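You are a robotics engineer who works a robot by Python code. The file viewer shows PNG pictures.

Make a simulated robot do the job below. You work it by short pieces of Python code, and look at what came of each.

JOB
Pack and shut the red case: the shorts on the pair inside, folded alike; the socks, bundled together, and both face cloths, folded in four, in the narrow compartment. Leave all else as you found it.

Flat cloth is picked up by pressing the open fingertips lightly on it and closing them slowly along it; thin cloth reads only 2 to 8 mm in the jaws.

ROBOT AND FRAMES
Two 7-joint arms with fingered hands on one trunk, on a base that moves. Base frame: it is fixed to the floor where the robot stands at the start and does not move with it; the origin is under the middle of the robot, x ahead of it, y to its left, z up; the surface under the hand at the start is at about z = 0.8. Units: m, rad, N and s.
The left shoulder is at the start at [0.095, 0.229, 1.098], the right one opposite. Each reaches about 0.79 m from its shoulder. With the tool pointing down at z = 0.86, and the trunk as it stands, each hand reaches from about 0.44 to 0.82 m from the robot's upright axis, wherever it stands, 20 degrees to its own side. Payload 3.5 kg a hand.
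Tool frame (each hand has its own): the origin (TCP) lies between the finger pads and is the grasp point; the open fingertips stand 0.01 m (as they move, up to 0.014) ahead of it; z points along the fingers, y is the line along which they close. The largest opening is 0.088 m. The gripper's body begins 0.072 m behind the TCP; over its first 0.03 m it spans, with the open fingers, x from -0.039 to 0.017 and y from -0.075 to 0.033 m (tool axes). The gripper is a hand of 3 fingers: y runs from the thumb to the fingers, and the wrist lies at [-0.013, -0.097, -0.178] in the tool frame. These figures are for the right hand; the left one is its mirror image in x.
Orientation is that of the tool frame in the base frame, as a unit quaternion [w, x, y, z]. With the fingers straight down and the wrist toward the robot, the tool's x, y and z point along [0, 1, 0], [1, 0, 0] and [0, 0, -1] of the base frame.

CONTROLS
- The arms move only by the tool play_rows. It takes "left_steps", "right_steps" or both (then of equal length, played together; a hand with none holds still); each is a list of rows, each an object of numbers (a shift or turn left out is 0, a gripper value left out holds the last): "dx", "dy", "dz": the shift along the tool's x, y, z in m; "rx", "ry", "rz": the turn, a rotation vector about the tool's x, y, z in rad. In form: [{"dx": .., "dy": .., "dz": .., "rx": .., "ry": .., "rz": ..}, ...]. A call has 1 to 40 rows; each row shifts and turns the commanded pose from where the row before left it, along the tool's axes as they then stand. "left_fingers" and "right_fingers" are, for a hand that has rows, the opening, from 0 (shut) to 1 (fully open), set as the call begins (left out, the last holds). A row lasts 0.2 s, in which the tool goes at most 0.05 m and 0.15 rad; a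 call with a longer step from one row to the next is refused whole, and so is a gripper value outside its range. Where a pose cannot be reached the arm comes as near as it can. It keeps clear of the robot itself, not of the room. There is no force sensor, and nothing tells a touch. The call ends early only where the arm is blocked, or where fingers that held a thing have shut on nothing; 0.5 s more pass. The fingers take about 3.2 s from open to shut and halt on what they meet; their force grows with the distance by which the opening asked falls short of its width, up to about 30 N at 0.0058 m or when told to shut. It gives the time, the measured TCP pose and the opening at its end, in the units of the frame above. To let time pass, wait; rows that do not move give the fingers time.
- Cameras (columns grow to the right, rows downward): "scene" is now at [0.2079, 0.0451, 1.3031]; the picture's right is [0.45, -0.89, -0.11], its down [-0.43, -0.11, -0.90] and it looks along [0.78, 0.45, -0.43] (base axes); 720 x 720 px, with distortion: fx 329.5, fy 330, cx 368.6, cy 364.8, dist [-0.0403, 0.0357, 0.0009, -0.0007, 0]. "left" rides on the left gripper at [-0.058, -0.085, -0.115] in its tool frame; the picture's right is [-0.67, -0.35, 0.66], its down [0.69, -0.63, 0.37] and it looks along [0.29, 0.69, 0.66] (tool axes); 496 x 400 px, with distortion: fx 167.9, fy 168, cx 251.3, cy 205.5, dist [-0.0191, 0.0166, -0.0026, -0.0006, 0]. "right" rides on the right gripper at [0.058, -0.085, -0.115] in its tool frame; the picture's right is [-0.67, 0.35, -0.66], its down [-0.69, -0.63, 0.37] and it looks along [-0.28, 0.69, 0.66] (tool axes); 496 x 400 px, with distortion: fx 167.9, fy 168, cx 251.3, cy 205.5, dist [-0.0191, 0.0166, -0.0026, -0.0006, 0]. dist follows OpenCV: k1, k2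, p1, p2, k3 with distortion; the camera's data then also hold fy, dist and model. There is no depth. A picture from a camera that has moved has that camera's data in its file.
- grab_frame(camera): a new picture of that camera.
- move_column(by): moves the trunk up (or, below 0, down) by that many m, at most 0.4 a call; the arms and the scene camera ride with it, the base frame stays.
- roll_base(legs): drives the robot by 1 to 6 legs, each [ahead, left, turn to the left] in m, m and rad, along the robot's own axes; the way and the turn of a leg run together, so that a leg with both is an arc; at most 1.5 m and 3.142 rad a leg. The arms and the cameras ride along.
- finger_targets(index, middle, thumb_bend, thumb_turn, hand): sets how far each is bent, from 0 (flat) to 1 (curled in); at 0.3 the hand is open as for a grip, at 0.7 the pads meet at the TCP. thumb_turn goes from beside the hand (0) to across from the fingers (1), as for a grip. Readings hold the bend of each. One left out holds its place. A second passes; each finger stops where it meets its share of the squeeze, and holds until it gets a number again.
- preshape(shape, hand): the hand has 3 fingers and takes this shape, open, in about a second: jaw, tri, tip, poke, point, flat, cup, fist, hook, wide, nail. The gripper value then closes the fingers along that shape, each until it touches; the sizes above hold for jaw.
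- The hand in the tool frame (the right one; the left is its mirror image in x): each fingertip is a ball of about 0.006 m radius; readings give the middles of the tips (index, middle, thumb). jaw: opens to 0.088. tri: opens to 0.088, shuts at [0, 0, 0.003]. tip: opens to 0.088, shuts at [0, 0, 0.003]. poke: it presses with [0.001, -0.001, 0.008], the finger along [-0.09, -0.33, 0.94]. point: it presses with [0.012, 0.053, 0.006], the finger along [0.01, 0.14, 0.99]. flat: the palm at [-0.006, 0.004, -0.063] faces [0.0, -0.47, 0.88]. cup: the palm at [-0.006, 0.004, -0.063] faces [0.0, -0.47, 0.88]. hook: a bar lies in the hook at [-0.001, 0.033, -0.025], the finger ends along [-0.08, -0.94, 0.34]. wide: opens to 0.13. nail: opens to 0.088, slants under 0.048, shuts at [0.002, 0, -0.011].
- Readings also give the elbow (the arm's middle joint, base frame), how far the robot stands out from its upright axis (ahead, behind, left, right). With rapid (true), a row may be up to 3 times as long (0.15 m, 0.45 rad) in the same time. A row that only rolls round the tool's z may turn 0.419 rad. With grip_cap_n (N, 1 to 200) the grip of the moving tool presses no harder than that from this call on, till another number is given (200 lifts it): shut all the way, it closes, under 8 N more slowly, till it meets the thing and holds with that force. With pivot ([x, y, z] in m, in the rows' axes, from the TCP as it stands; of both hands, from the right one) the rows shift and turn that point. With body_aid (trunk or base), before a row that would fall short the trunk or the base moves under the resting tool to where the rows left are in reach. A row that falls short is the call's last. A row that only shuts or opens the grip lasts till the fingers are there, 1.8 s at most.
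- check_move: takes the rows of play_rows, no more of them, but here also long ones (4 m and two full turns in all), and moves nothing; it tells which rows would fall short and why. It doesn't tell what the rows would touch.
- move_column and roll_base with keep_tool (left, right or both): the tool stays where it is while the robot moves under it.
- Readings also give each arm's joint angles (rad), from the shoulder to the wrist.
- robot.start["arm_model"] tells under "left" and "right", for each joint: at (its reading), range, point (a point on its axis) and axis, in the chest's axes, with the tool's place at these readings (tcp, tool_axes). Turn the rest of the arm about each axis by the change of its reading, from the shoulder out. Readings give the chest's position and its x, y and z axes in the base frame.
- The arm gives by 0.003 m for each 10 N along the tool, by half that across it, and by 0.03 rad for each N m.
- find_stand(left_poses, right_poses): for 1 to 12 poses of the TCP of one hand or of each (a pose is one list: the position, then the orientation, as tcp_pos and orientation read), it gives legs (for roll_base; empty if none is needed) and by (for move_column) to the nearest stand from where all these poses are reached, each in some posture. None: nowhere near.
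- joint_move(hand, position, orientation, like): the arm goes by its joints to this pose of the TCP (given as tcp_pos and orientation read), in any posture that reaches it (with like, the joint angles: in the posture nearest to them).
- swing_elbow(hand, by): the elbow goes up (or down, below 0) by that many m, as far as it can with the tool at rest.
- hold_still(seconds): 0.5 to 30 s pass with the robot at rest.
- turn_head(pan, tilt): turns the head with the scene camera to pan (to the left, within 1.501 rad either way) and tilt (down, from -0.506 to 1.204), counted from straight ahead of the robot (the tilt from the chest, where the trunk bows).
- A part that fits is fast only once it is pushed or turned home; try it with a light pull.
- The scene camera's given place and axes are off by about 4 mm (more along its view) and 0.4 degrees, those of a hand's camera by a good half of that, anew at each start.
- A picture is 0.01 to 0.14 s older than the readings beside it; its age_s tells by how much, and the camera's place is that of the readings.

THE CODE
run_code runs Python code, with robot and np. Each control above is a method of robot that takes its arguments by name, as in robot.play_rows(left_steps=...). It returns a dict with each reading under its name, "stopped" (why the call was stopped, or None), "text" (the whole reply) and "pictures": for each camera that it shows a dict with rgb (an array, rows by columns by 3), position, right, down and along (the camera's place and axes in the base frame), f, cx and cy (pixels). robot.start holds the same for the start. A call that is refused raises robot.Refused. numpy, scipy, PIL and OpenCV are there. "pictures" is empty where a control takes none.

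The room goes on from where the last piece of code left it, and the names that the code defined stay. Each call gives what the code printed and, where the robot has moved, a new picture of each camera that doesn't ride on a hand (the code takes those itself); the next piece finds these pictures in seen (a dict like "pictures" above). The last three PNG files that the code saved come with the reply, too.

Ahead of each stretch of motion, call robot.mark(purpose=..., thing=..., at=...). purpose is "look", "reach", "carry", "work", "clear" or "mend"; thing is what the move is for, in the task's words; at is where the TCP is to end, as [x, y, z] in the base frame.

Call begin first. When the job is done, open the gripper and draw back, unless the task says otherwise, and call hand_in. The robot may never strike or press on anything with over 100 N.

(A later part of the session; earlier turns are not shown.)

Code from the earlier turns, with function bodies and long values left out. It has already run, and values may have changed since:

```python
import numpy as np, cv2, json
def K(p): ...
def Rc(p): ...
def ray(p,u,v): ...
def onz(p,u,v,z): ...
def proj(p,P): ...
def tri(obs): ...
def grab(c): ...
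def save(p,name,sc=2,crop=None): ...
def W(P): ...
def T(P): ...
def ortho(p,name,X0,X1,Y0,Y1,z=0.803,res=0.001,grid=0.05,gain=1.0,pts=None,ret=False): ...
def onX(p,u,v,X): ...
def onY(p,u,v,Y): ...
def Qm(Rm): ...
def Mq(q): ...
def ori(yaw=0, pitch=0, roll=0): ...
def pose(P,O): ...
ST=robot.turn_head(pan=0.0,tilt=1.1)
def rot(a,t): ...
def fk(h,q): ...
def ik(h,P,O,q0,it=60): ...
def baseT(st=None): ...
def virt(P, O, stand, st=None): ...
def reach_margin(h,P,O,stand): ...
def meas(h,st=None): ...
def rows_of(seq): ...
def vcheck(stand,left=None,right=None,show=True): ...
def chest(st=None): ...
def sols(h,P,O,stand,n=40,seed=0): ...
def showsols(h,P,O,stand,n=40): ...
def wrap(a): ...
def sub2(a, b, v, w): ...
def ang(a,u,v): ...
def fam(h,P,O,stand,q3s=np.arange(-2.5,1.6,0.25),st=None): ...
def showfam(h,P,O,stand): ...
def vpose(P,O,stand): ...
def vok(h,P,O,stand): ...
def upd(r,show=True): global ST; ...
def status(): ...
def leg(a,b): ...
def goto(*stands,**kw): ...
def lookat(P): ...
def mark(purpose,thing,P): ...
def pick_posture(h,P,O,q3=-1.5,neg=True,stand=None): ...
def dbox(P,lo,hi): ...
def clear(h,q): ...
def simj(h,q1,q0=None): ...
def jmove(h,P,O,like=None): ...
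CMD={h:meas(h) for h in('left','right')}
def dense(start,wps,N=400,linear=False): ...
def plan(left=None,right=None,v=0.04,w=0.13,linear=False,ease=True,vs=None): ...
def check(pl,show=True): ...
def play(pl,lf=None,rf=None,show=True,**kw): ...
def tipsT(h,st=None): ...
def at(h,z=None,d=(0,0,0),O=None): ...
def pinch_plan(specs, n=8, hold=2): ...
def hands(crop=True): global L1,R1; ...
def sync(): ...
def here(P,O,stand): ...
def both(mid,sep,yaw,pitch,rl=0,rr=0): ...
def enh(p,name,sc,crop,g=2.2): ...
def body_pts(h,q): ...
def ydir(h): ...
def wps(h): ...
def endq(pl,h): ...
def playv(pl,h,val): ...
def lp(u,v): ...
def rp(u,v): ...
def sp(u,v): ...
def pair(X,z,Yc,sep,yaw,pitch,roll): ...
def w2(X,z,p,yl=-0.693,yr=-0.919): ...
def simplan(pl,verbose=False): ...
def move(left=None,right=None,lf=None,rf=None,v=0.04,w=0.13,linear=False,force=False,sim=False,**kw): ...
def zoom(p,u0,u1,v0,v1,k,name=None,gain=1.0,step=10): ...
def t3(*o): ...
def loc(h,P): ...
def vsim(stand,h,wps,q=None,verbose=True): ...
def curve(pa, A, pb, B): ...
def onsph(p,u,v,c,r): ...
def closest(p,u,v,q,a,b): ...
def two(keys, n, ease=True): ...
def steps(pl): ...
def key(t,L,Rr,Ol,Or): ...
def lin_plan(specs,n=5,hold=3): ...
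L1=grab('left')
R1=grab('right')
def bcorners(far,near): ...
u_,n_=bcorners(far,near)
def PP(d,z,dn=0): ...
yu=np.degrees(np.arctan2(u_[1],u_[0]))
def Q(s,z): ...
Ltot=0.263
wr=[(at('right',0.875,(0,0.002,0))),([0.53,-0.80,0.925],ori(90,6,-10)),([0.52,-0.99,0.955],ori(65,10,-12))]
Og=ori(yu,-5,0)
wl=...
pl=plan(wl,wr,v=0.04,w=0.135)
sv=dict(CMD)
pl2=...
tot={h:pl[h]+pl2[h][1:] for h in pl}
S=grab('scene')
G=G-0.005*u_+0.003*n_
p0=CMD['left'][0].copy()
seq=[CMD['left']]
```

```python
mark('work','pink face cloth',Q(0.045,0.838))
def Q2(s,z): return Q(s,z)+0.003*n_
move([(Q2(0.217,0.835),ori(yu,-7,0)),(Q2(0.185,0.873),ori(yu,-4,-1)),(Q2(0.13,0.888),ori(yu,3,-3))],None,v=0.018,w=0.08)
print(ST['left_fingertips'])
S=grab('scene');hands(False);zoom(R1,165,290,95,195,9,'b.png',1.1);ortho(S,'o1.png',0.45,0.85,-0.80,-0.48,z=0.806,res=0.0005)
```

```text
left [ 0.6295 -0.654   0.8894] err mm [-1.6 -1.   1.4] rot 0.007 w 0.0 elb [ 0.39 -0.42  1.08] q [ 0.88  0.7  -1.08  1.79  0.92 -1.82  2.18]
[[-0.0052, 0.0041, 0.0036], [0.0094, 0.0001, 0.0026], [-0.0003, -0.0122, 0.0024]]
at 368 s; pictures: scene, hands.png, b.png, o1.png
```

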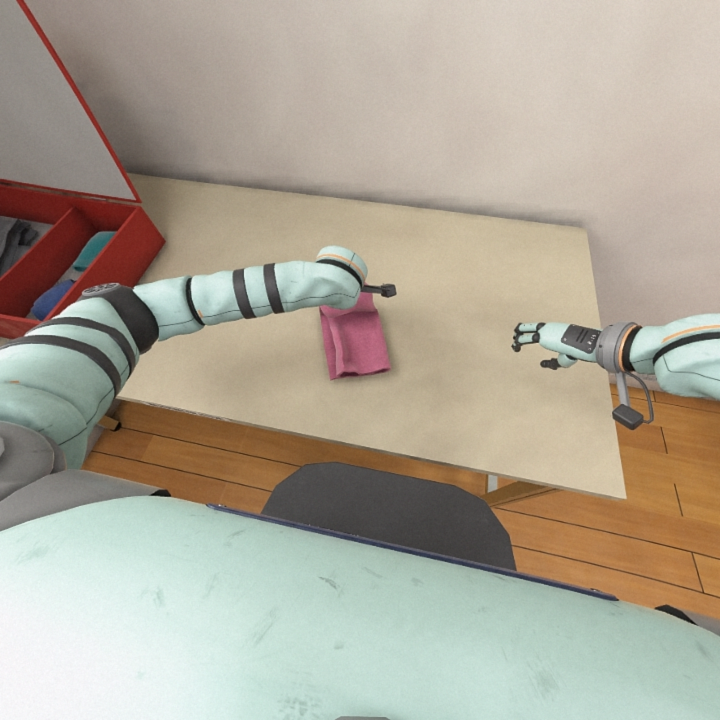

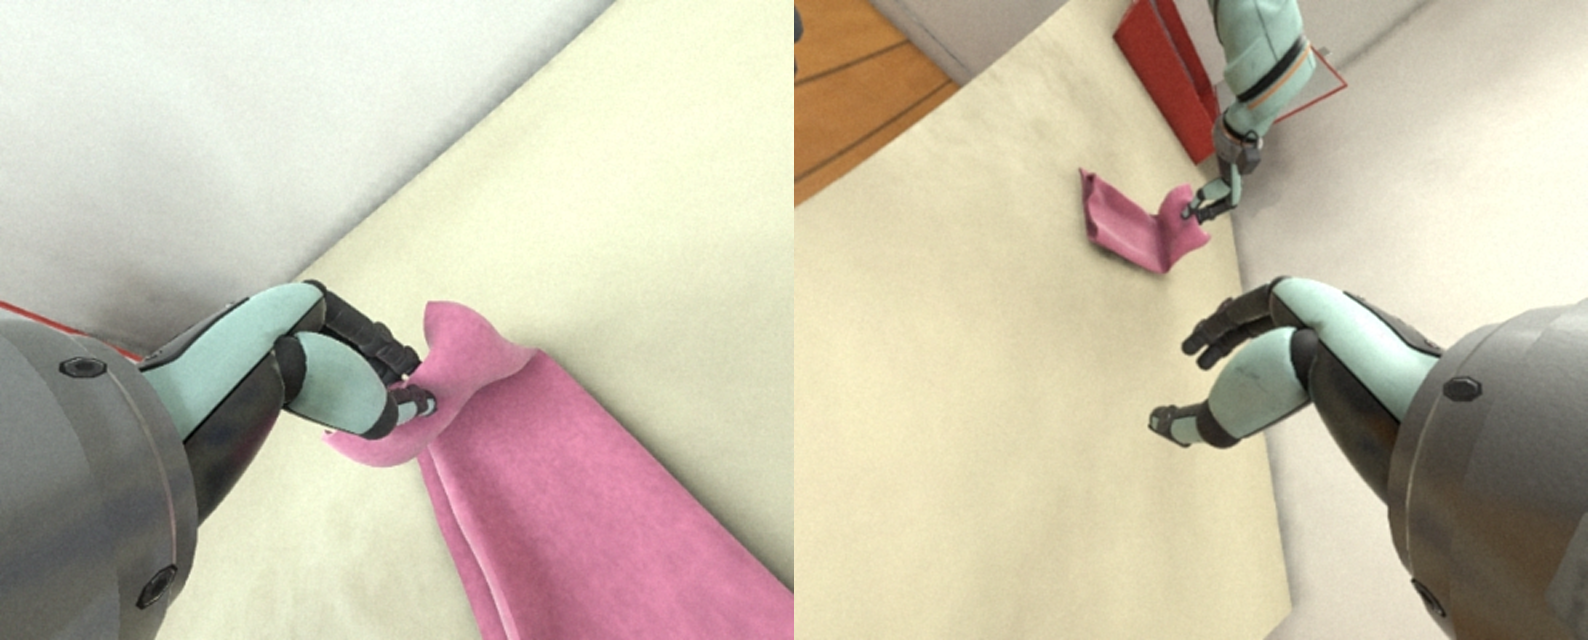

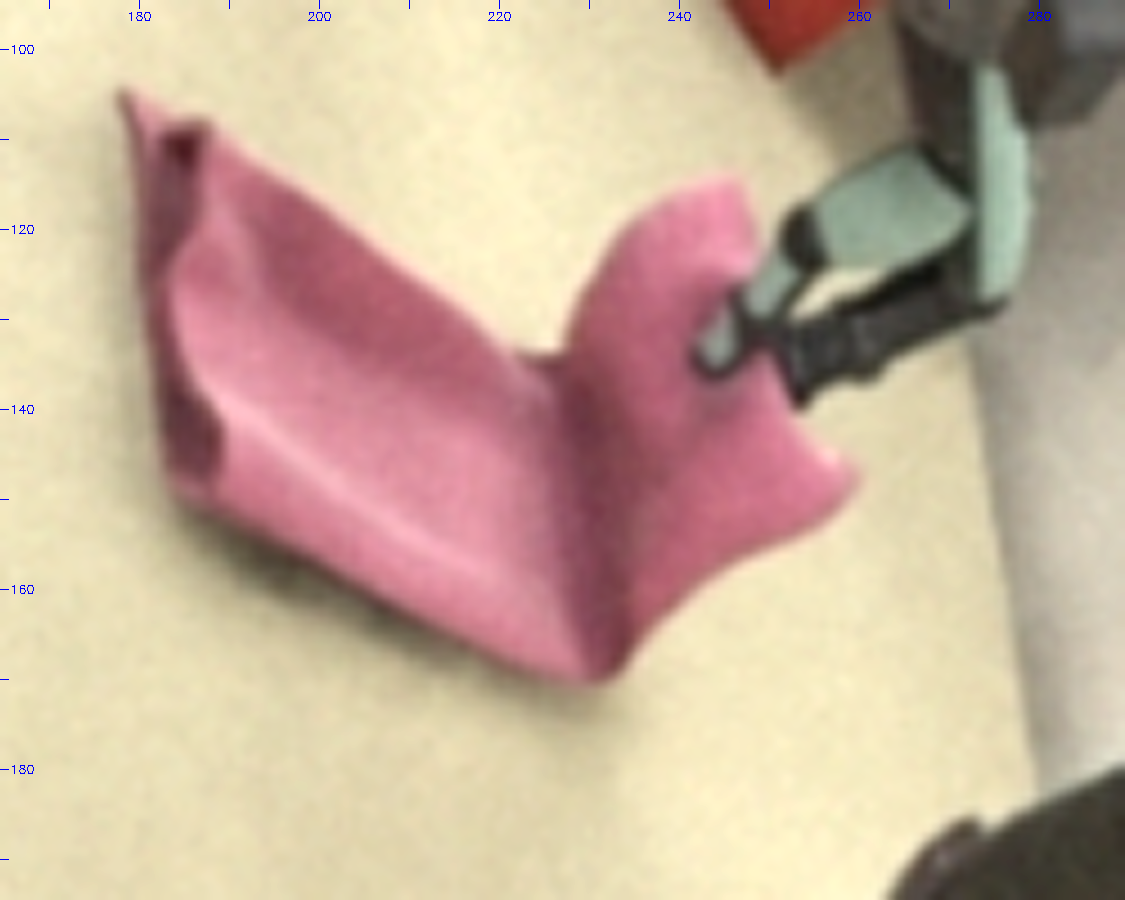

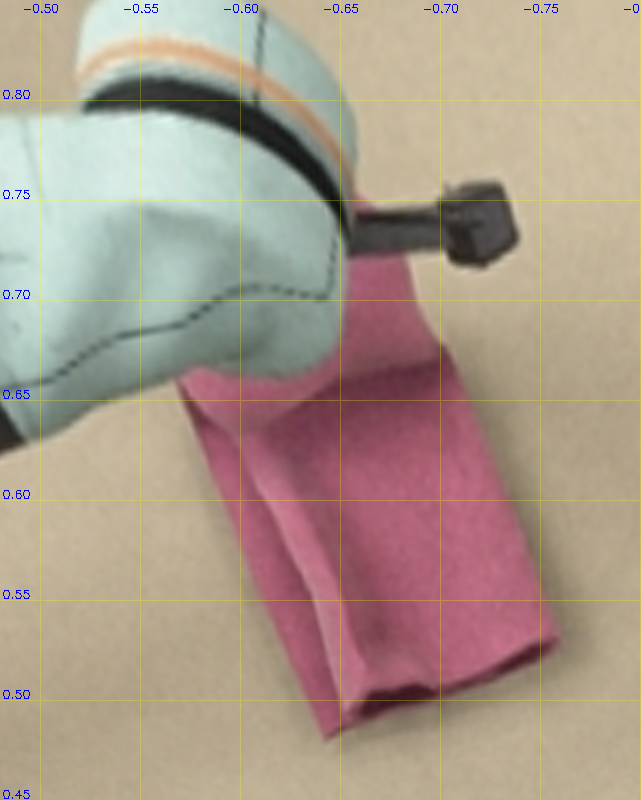

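```python
move([(Q2(0.088,0.878),ori(yu,8,-5)),(Q2(0.058,0.858),ori(yu,12,-6)),(Q2(0.040,0.840),ori(yu,14,-6))],None,v=0.016,w=0.08)
print(ST['left_fingertips'])
S=grab('scene');hands(False);zoom(R1,160,270,85,185,10,'b.png',1.1);ortho(S,'o1.png',0.42,0.80,-0.82,-0.50,z=0.806,res=0.0005)
```

```text
left [ 0.5463 -0.6887  0.8415] err mm [-1.8 -0.9  1.5] rot 0.005 w 0.0 elb [ 0.34 -0.43  1.02] q [ 0.68  0.6  -1.25  1.96  0.54 -2.02  2.49]
[[-0.0052, 0.0041, 0.0036], [0.0099, 0.0018, 0.0035], [-0.0003, -0.0109, 0.0015]]
at 370 s; pictures: scene, hands.png, b.png, o1.png
```

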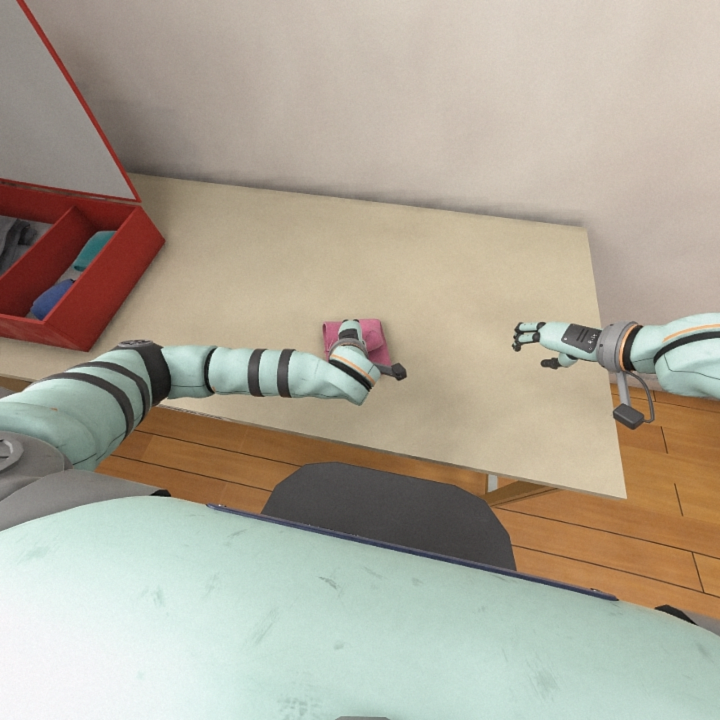

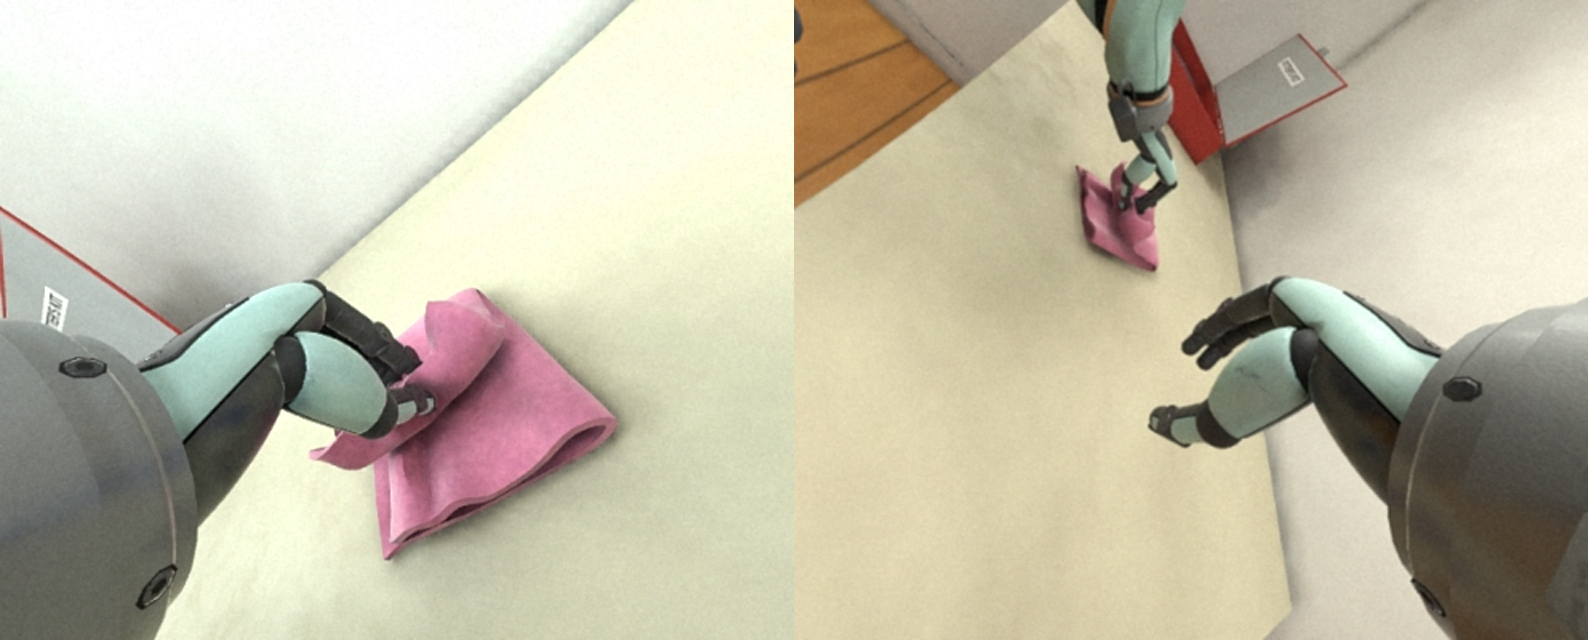

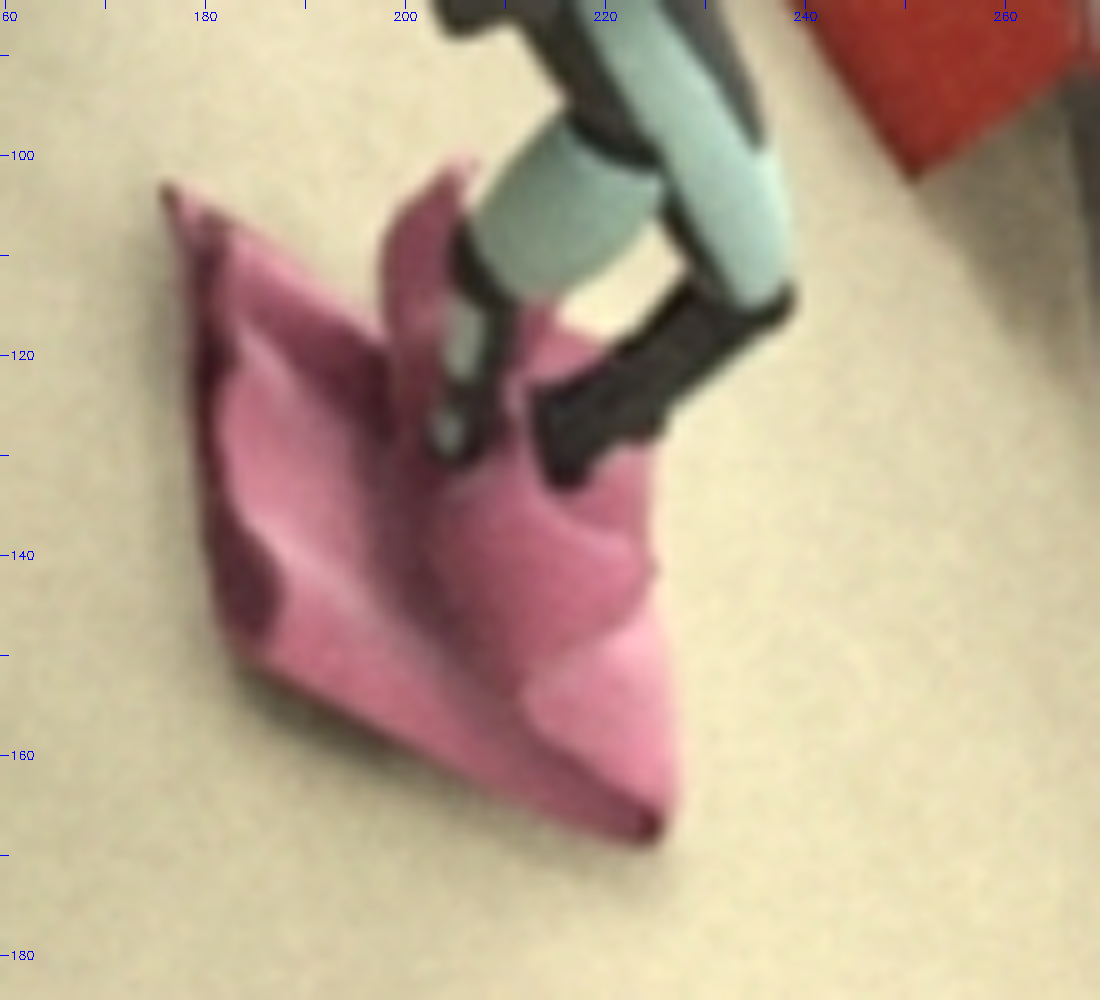

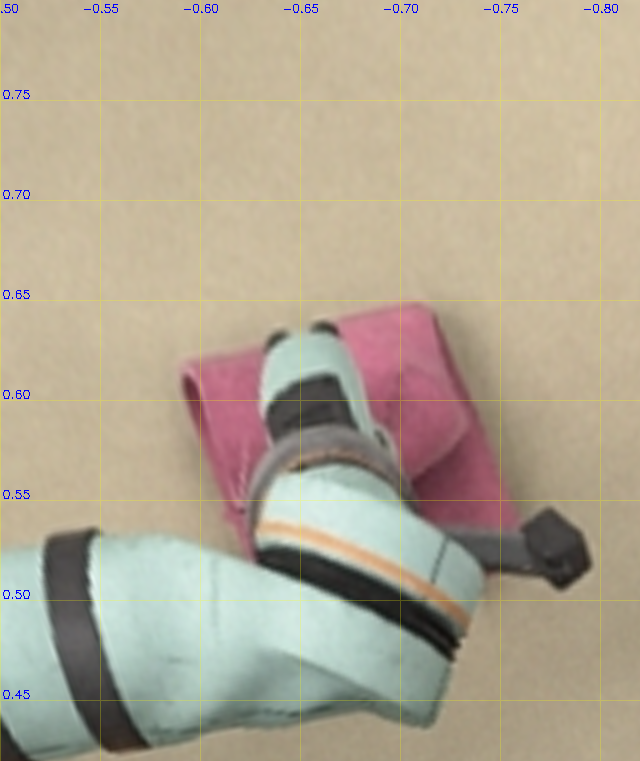

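```python
print(T(onz(L1,242,349,0.803)),T(onz(L1,386,264,0.81)))
seq=[CMD['left']]
for s,z,pt in zip([0.040,0.038,0.033,0.028,0.023,0.018,0.012,0.004],[0.840,0.840,0.840,0.840,0.840,0.8405,0.841,0.841],[14,12,9,6,3,0,-3,-6]):
    seq.append((Q2(s,z),ori(yu,pt,-7)))
pl={'left':seq};assert simplan(pl,True) and check(pl);play(pl,lf=0.04)
print(tipsT('left'))
S=grab('scene');hands(False);zoom(R1,160,270,85,185,10,'b.png',1.1);None
```

```text
[ 0.4698 -0.6475  0.803 ] [ 0.5144 -0.7689  0.81  ]
left rows 8 clear {'lid': 0.523, 'case': 0.314, 'wall': 0.503, 'tab': 0.095} err 0.0 q4max 2.0 q [ 0.68  0.64 -1.13  2.    0.9  -1.94  2.4 ]
['every row is in reach']
left [ 0.5129 -0.7029  0.8427] err mm [-2.  -1.1  1.7] rot 0.007 w 0.0401 elb [ 0.34 -0.43  1.03] q [ 0.68  0.63 -1.13  2.02  0.92 -1.98  2.42]
[[ 0.5378 -0.6975  0.8375]
 [ 0.533  -0.6849  0.8351]
 [ 0.4875 -0.7129  0.8437]]
at 372 s; pictures: scene, hands.png, b.png
```

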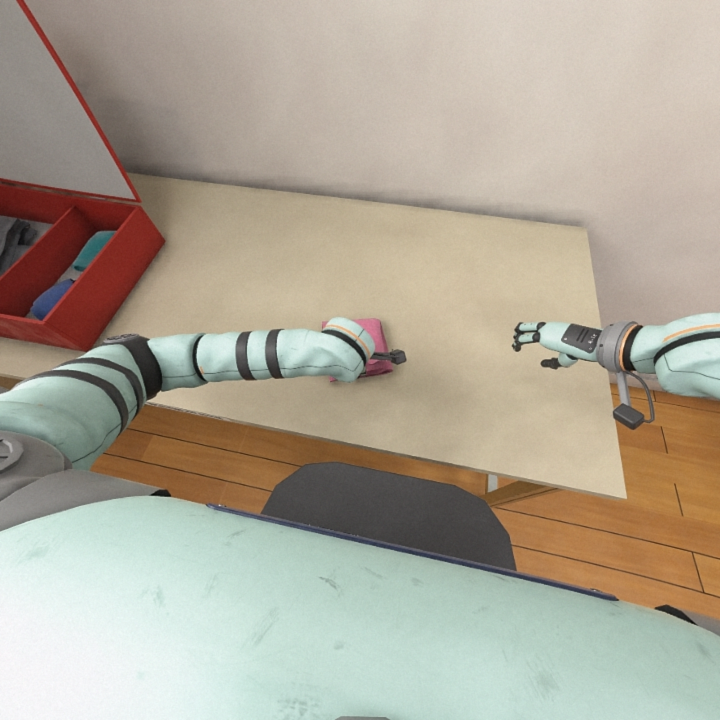

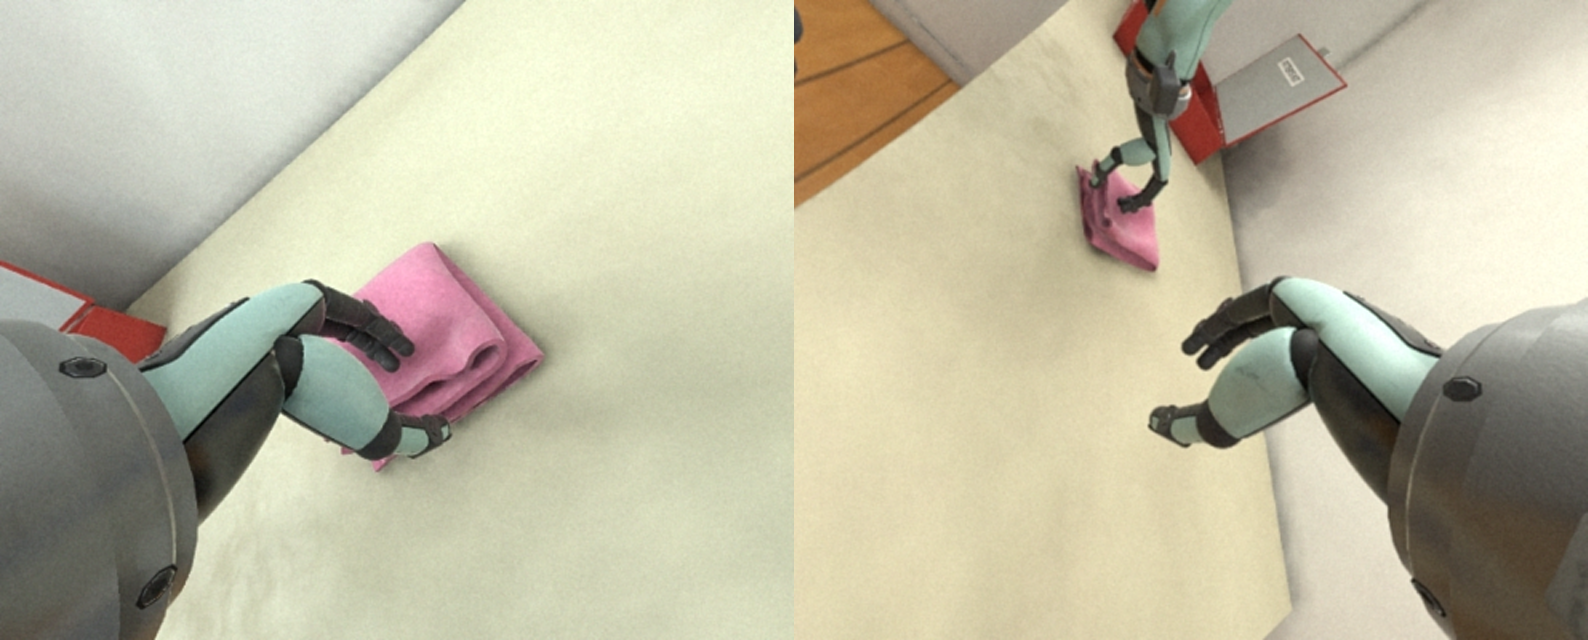

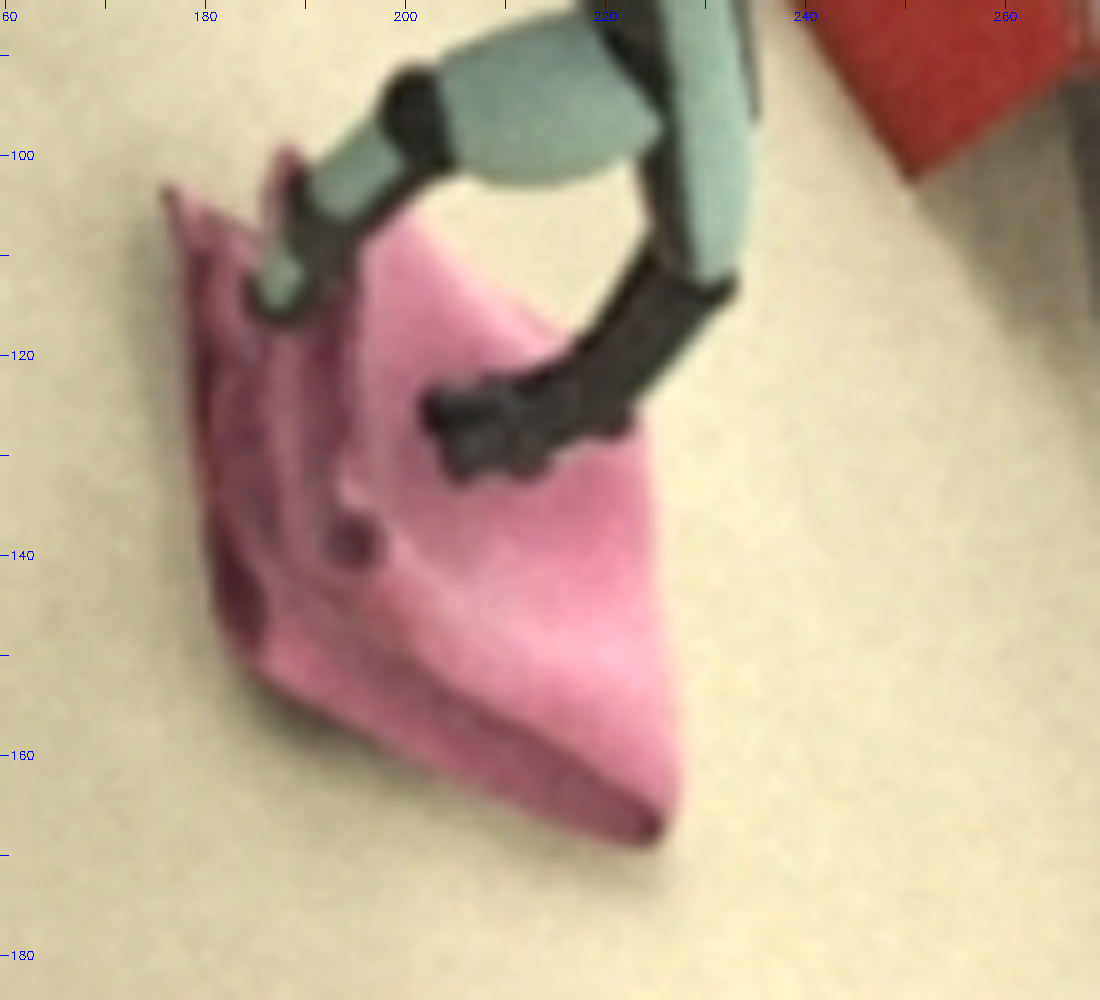

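```python
zoom(L1,190,350,140,305,6,'a.png',1.1,step=5)
print('top right near');t3((L1,312,222),(R1,196,141))
print('bottom right near');t3((L1,339,222),(R1,185,150))
print('fold right');t3((L1,271,152),(R1,226,166))
print('top left near');t3((L1,215,283),(R1,188,99))
print('bottom left near');t3((L1,236,294),(R1,176,103))
ortho(S,'o1.png',0.42,0.72,-0.82,-0.55,z=0.81,res=0.0004)
```

```text
top right near
[ 0.5196 -0.7507  0.8339] [0.0049, 0.0049]
bottom right near
[ 0.5168 -0.7692  0.8132] [0.0015, 0.0015]
fold right
[ 0.6298 -0.7227  0.8182] [0.002, 0.002]
top left near
[ 0.4835 -0.6408  0.8301] [0.0021, 0.0021]
bottom left near
[ 0.472  -0.6491  0.806 ] [0.0021, 0.0021]
at 372 s; pictures: a.png, o1.png
```

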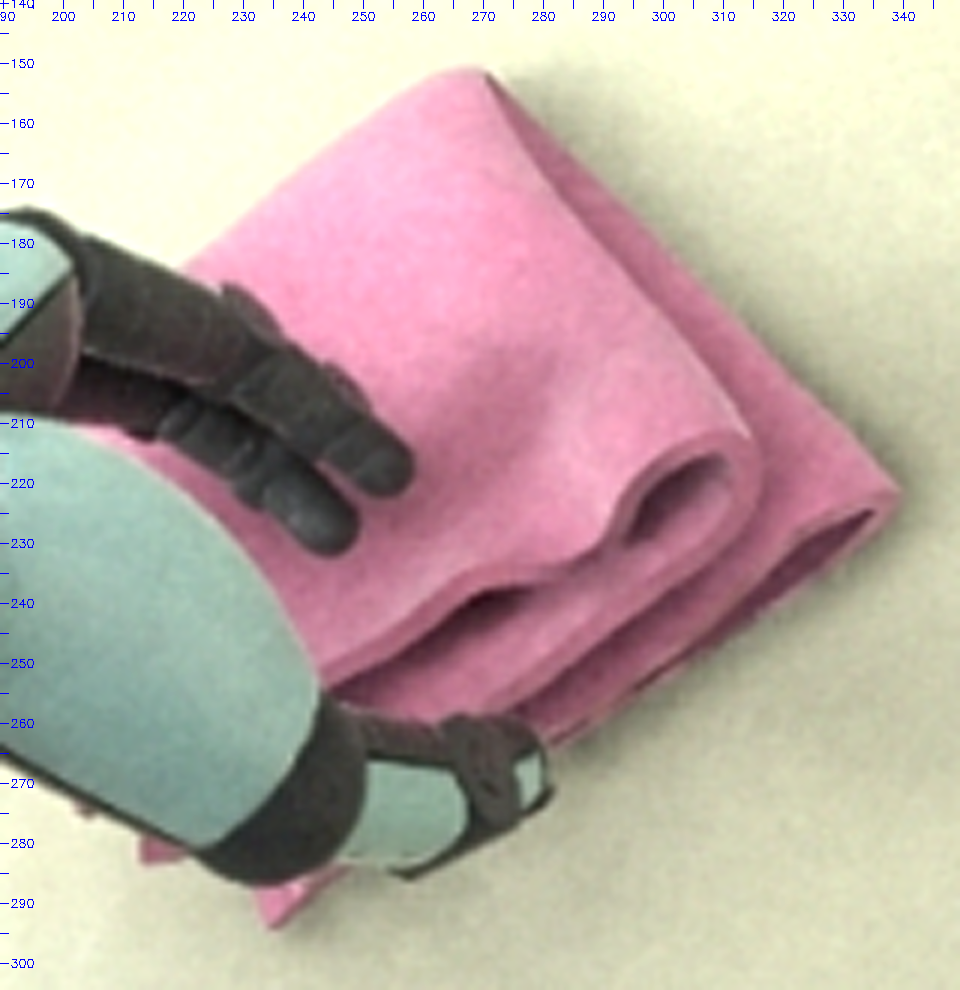

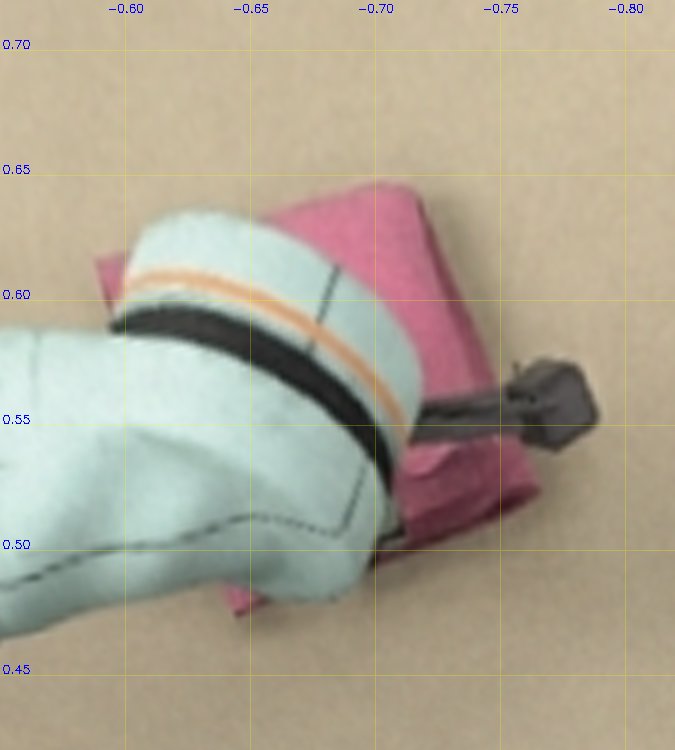

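```python
p0=CMD['left'][0].copy();Oq=ori(yu,-9,-5)
mark('work','pink face cloth',p0-0.016*u_+0.008*n_)
def zz(p,z): return np.r_[p[:2],z]
wp=[(zz(p0-0.002*u_+0.001*n_,0.832),Oq),(zz(p0-0.015*u_+0.009*n_,0.831),Oq)]
move(wp,None,v=0.008,w=0.05,linear=True)
Fe=np.array([0.615,-0.656,0.81])
mark('reach','pink face cloth',Fe)
wp=[(zz(p0-0.013*u_+0.009*n_,0.856),Oq),(zz(Fe-0.06*u_,0.882),ori(yu-2,-9,-3)),(zz(Fe-0.012*u_,0.862),ori(yu-5,-9,0))]
move(wp,None,lf=0.034,v=0.03,w=0.1)
print(tipsT('left'))
S=grab('scene');hands(False);zoom(R1,160,270,85,185,10,'b.png',1.1);zoom(L1,200,440,170,400,4,'a.png',1.05);None
```

```text
left [ 0.5024 -0.717   0.833 ] err mm [-2.1 -1.2  2. ] rot 0.003 w 0.0401 elb [ 0.35 -0.44  1.02] q [ 0.68  0.57 -1.13  1.98  0.97 -2.03  2.43]
left [ 0.6025 -0.6624  0.863 ] err mm [-1.5 -1.7  1. ] rot 0.006 w 0.0335 elb [ 0.38 -0.43  1.07] q [ 0.83  0.66 -1.01  1.74  1.08 -1.82  1.99]
[[ 0.6257 -0.6599  0.8552]
 [ 0.6203 -0.647   0.8566]
 [ 0.5802 -0.6697  0.8639]]
at 376 s; pictures: scene, hands.png, b.png, a.png
```

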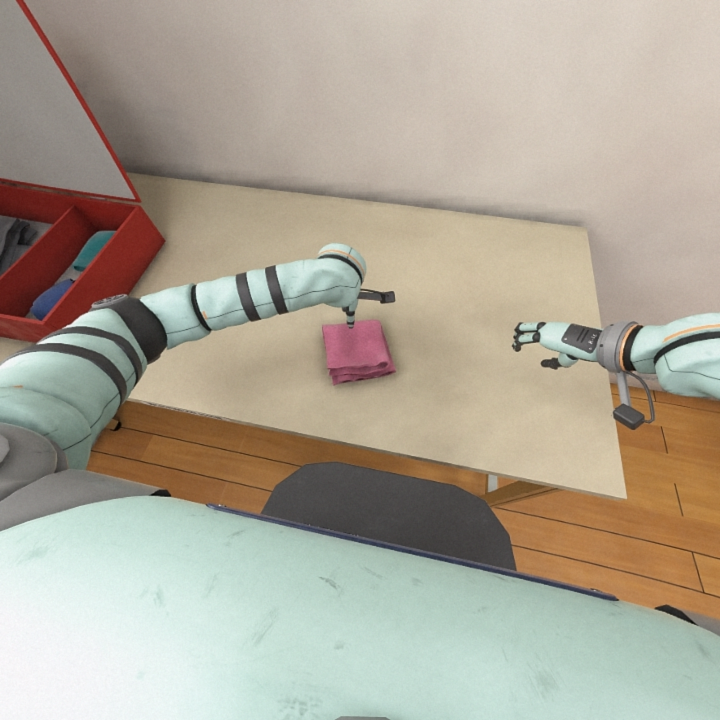

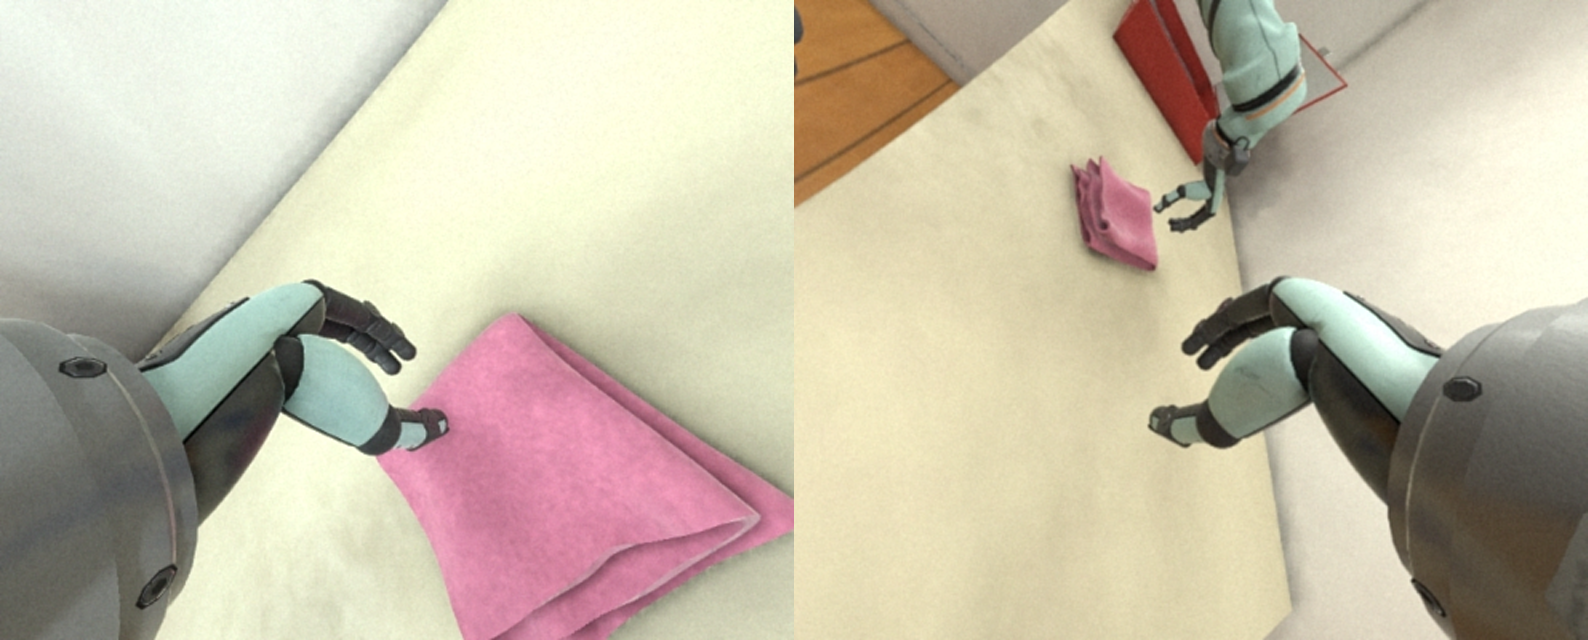

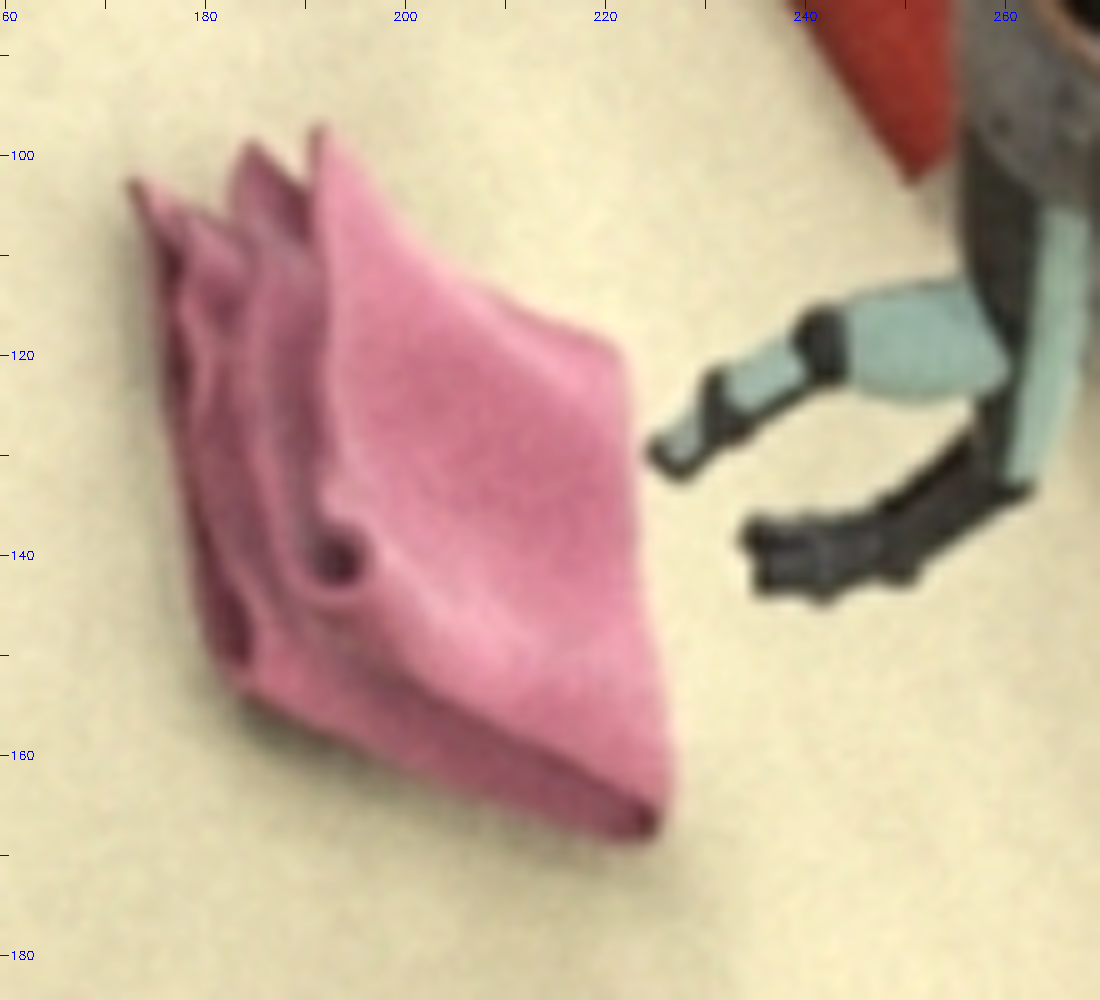

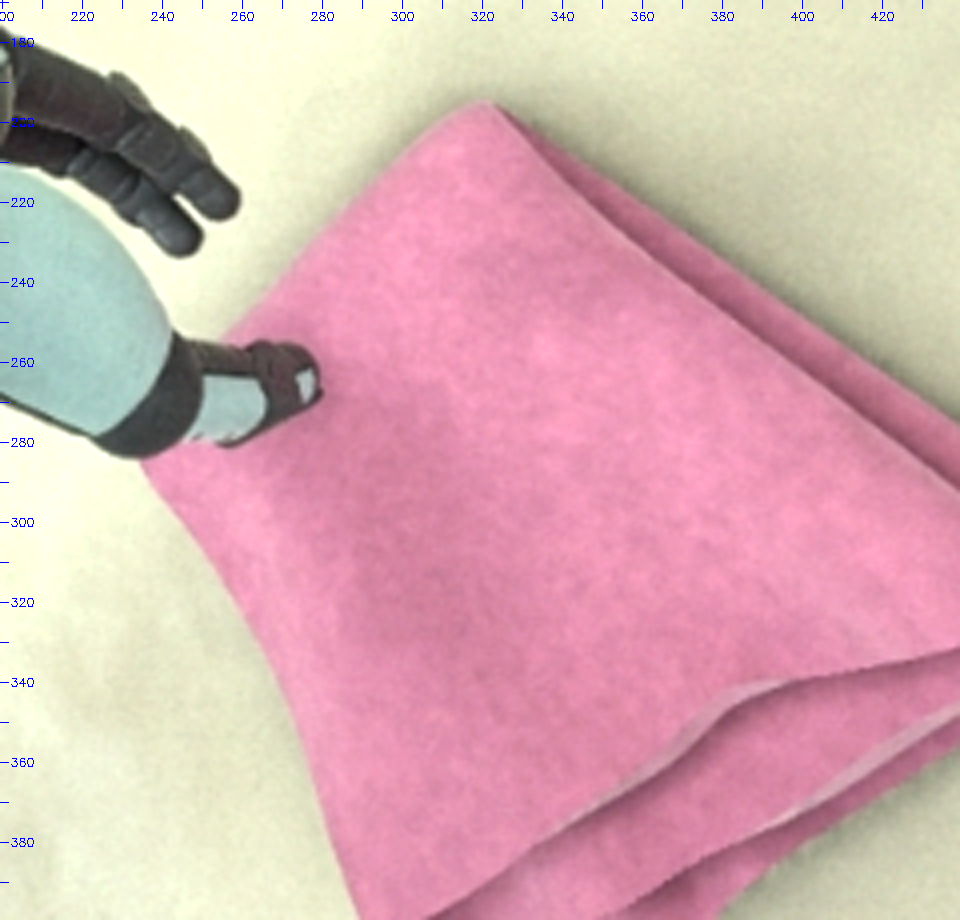

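```python
zoom(S,310,405,310,395,10,'a.png',1.2,step=5)
print('fold right');fr=t3((L1,323,195),(R1,226,166),(S,380.5,321))
print('fold left');fl=t3((S,321.5,325),(R1,221,119))
print('top left near');t3((S,327,368),(R1,191.5,97));print('2nd');t3((S,330,376),(R1,184.5,99));print('bottom left near');t3((S,333.5,385.5),(R1,172.5,102.5))
print('top right near');t3((L1,474,324),(R1,195,141));print('bottom right near');t3((S,396,371),(R1,183,152))
ortho(L1,'o2.png',0.44,0.68,-0.80,-0.56,z=0.82,res=0.0003)
```

```text
fold right
[ 0.6312 -0.7214  0.8199] [0.0028, 0.0008, 0.0031]
fold left
[ 0.5802 -0.6012  0.8425] [0.0035, 0.0035]
top left near
[ 0.4885 -0.6381  0.8384] [0.0006, 0.0006]
2nd
[ 0.4798 -0.6451  0.8254] [0.0007, 0.0007]
bottom left near
[ 0.4691 -0.6524  0.8023] [0.0006, 0.0006]
top right near
[ 0.5205 -0.7591  0.839 ] [0.0006, 0.0006]
bottom right near
[ 0.52   -0.7731  0.8109] [0.0028, 0.0028]
at 376 s; pictures: a.png, o2.png
```

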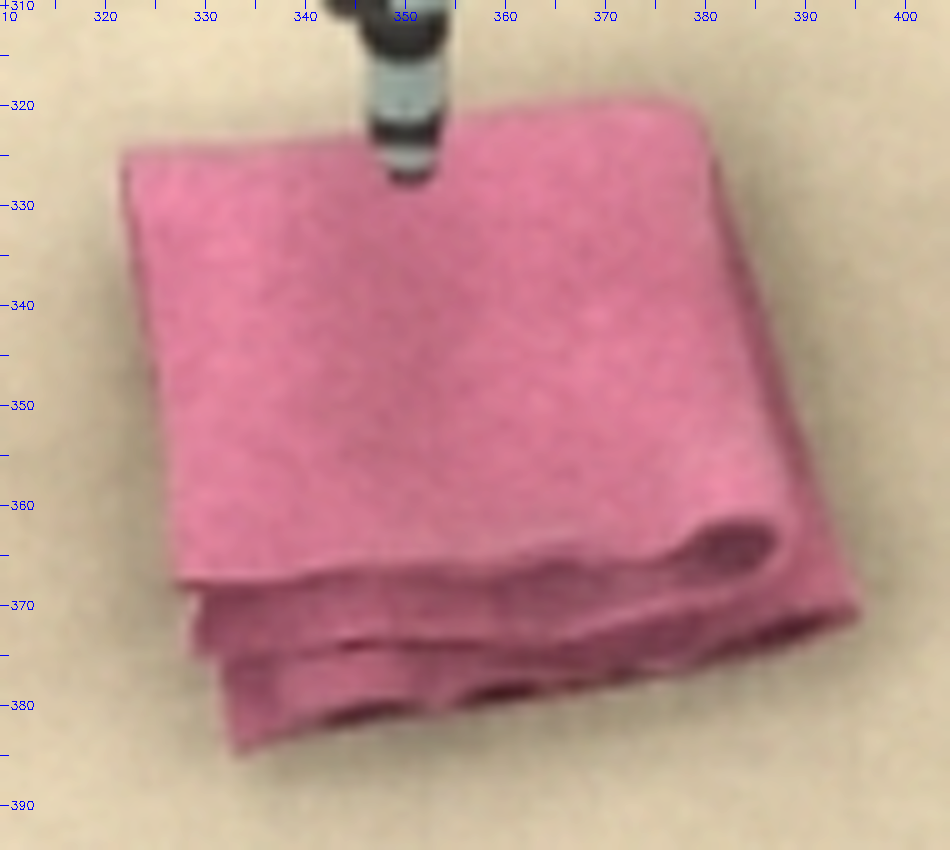

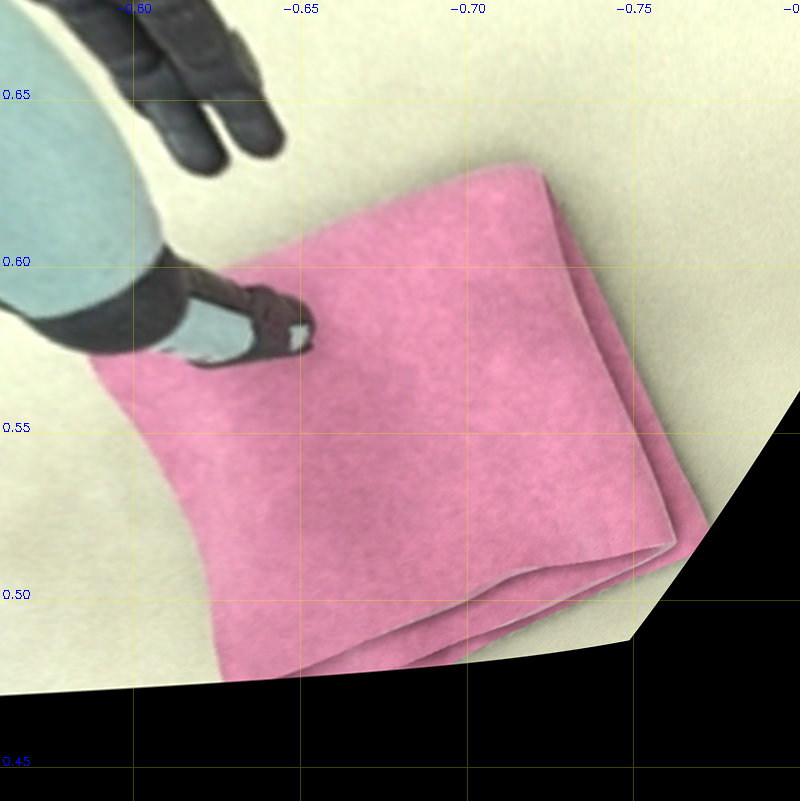

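```python
yp=19.5;up=np.array([np.cos(np.radians(yp)),np.sin(np.radians(yp)),0])
Fe=np.array([0.611,-0.660,0]);G=Fe-0.0105*up+[0.0017,0.0013,0];G[2]=0.8128;Op=ori(yp,-11,0)
mark('reach','pink face cloth',G)
move([(zz(G+0.003*up,0.84),Op),(zz(G+0.001*up,0.822),Op),(G,Op)],None,v=0.016)
print(tipsT('left'),ST['left_fingertips'])
hands(False)
```

```text
left [ 0.6009 -0.6632  0.815 ] err mm [-1.9 -1.   2.2] rot 0.009 w 0.0337 elb [ 0.37 -0.44  1.05] q [ 0.79  0.6  -1.04  1.6   1.   -1.7   1.94]
[[ 0.6237 -0.6601  0.8063]
 [ 0.6179 -0.6474  0.8077]
 [ 0.5789 -0.6712  0.8168]] [[-0.0048, 0.0238, 0.004], [0.0091, 0.0224, 0.0029], [-0.0001, -0.0233, 0.0029]]
at 377 s; pictures: scene, hands.png
```

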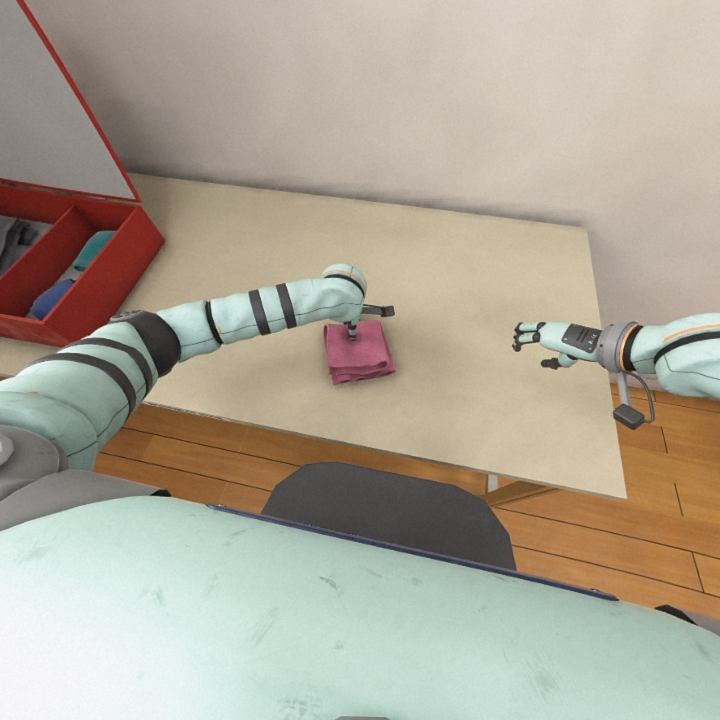

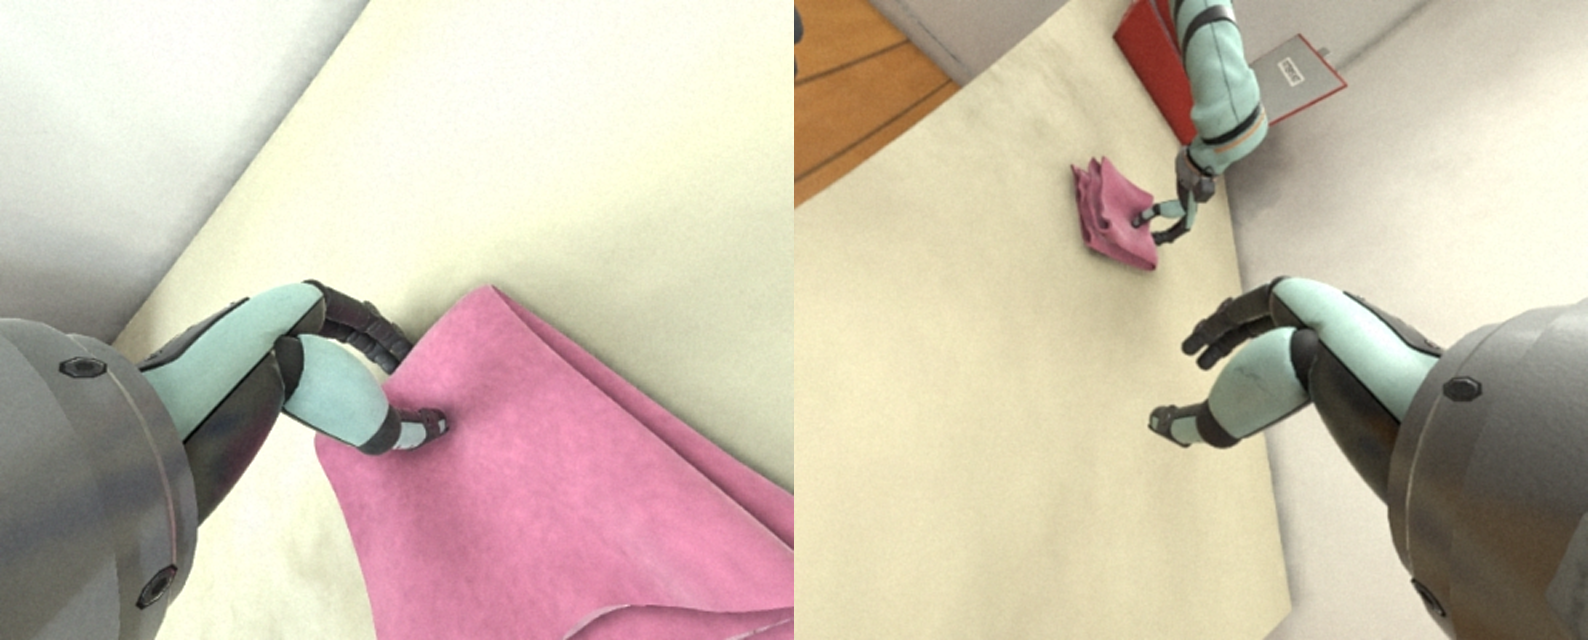

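```python
pl=lin_plan({'left':(zz(G-0.012*up,0.811),Op)},n=6,hold=3)
play(pl,lf=0.0,grip_cap_n=12);print(ST['left_fingertips'],ST['left_bend'])
hands(False);zoom(L1,200,340,160,300,7,'a.png',1.1);None
```

```text
left [ 0.5897 -0.6671  0.814 ] err mm [-1.8 -0.9  3. ] rot 0.009 w 0.0076 elb [ 0.37 -0.44  1.05] q [ 0.77  0.6  -1.04  1.64  0.99 -1.72  1.98]
[[-0.005, 0.0032, 0.0034], [0.0093, 0.003, 0.0038], [-0.0002, -0.0234, 0.0028]] [0.7, 0.7, 0.59, 1.0]
at 380 s; pictures: scene, hands.png, a.png
```

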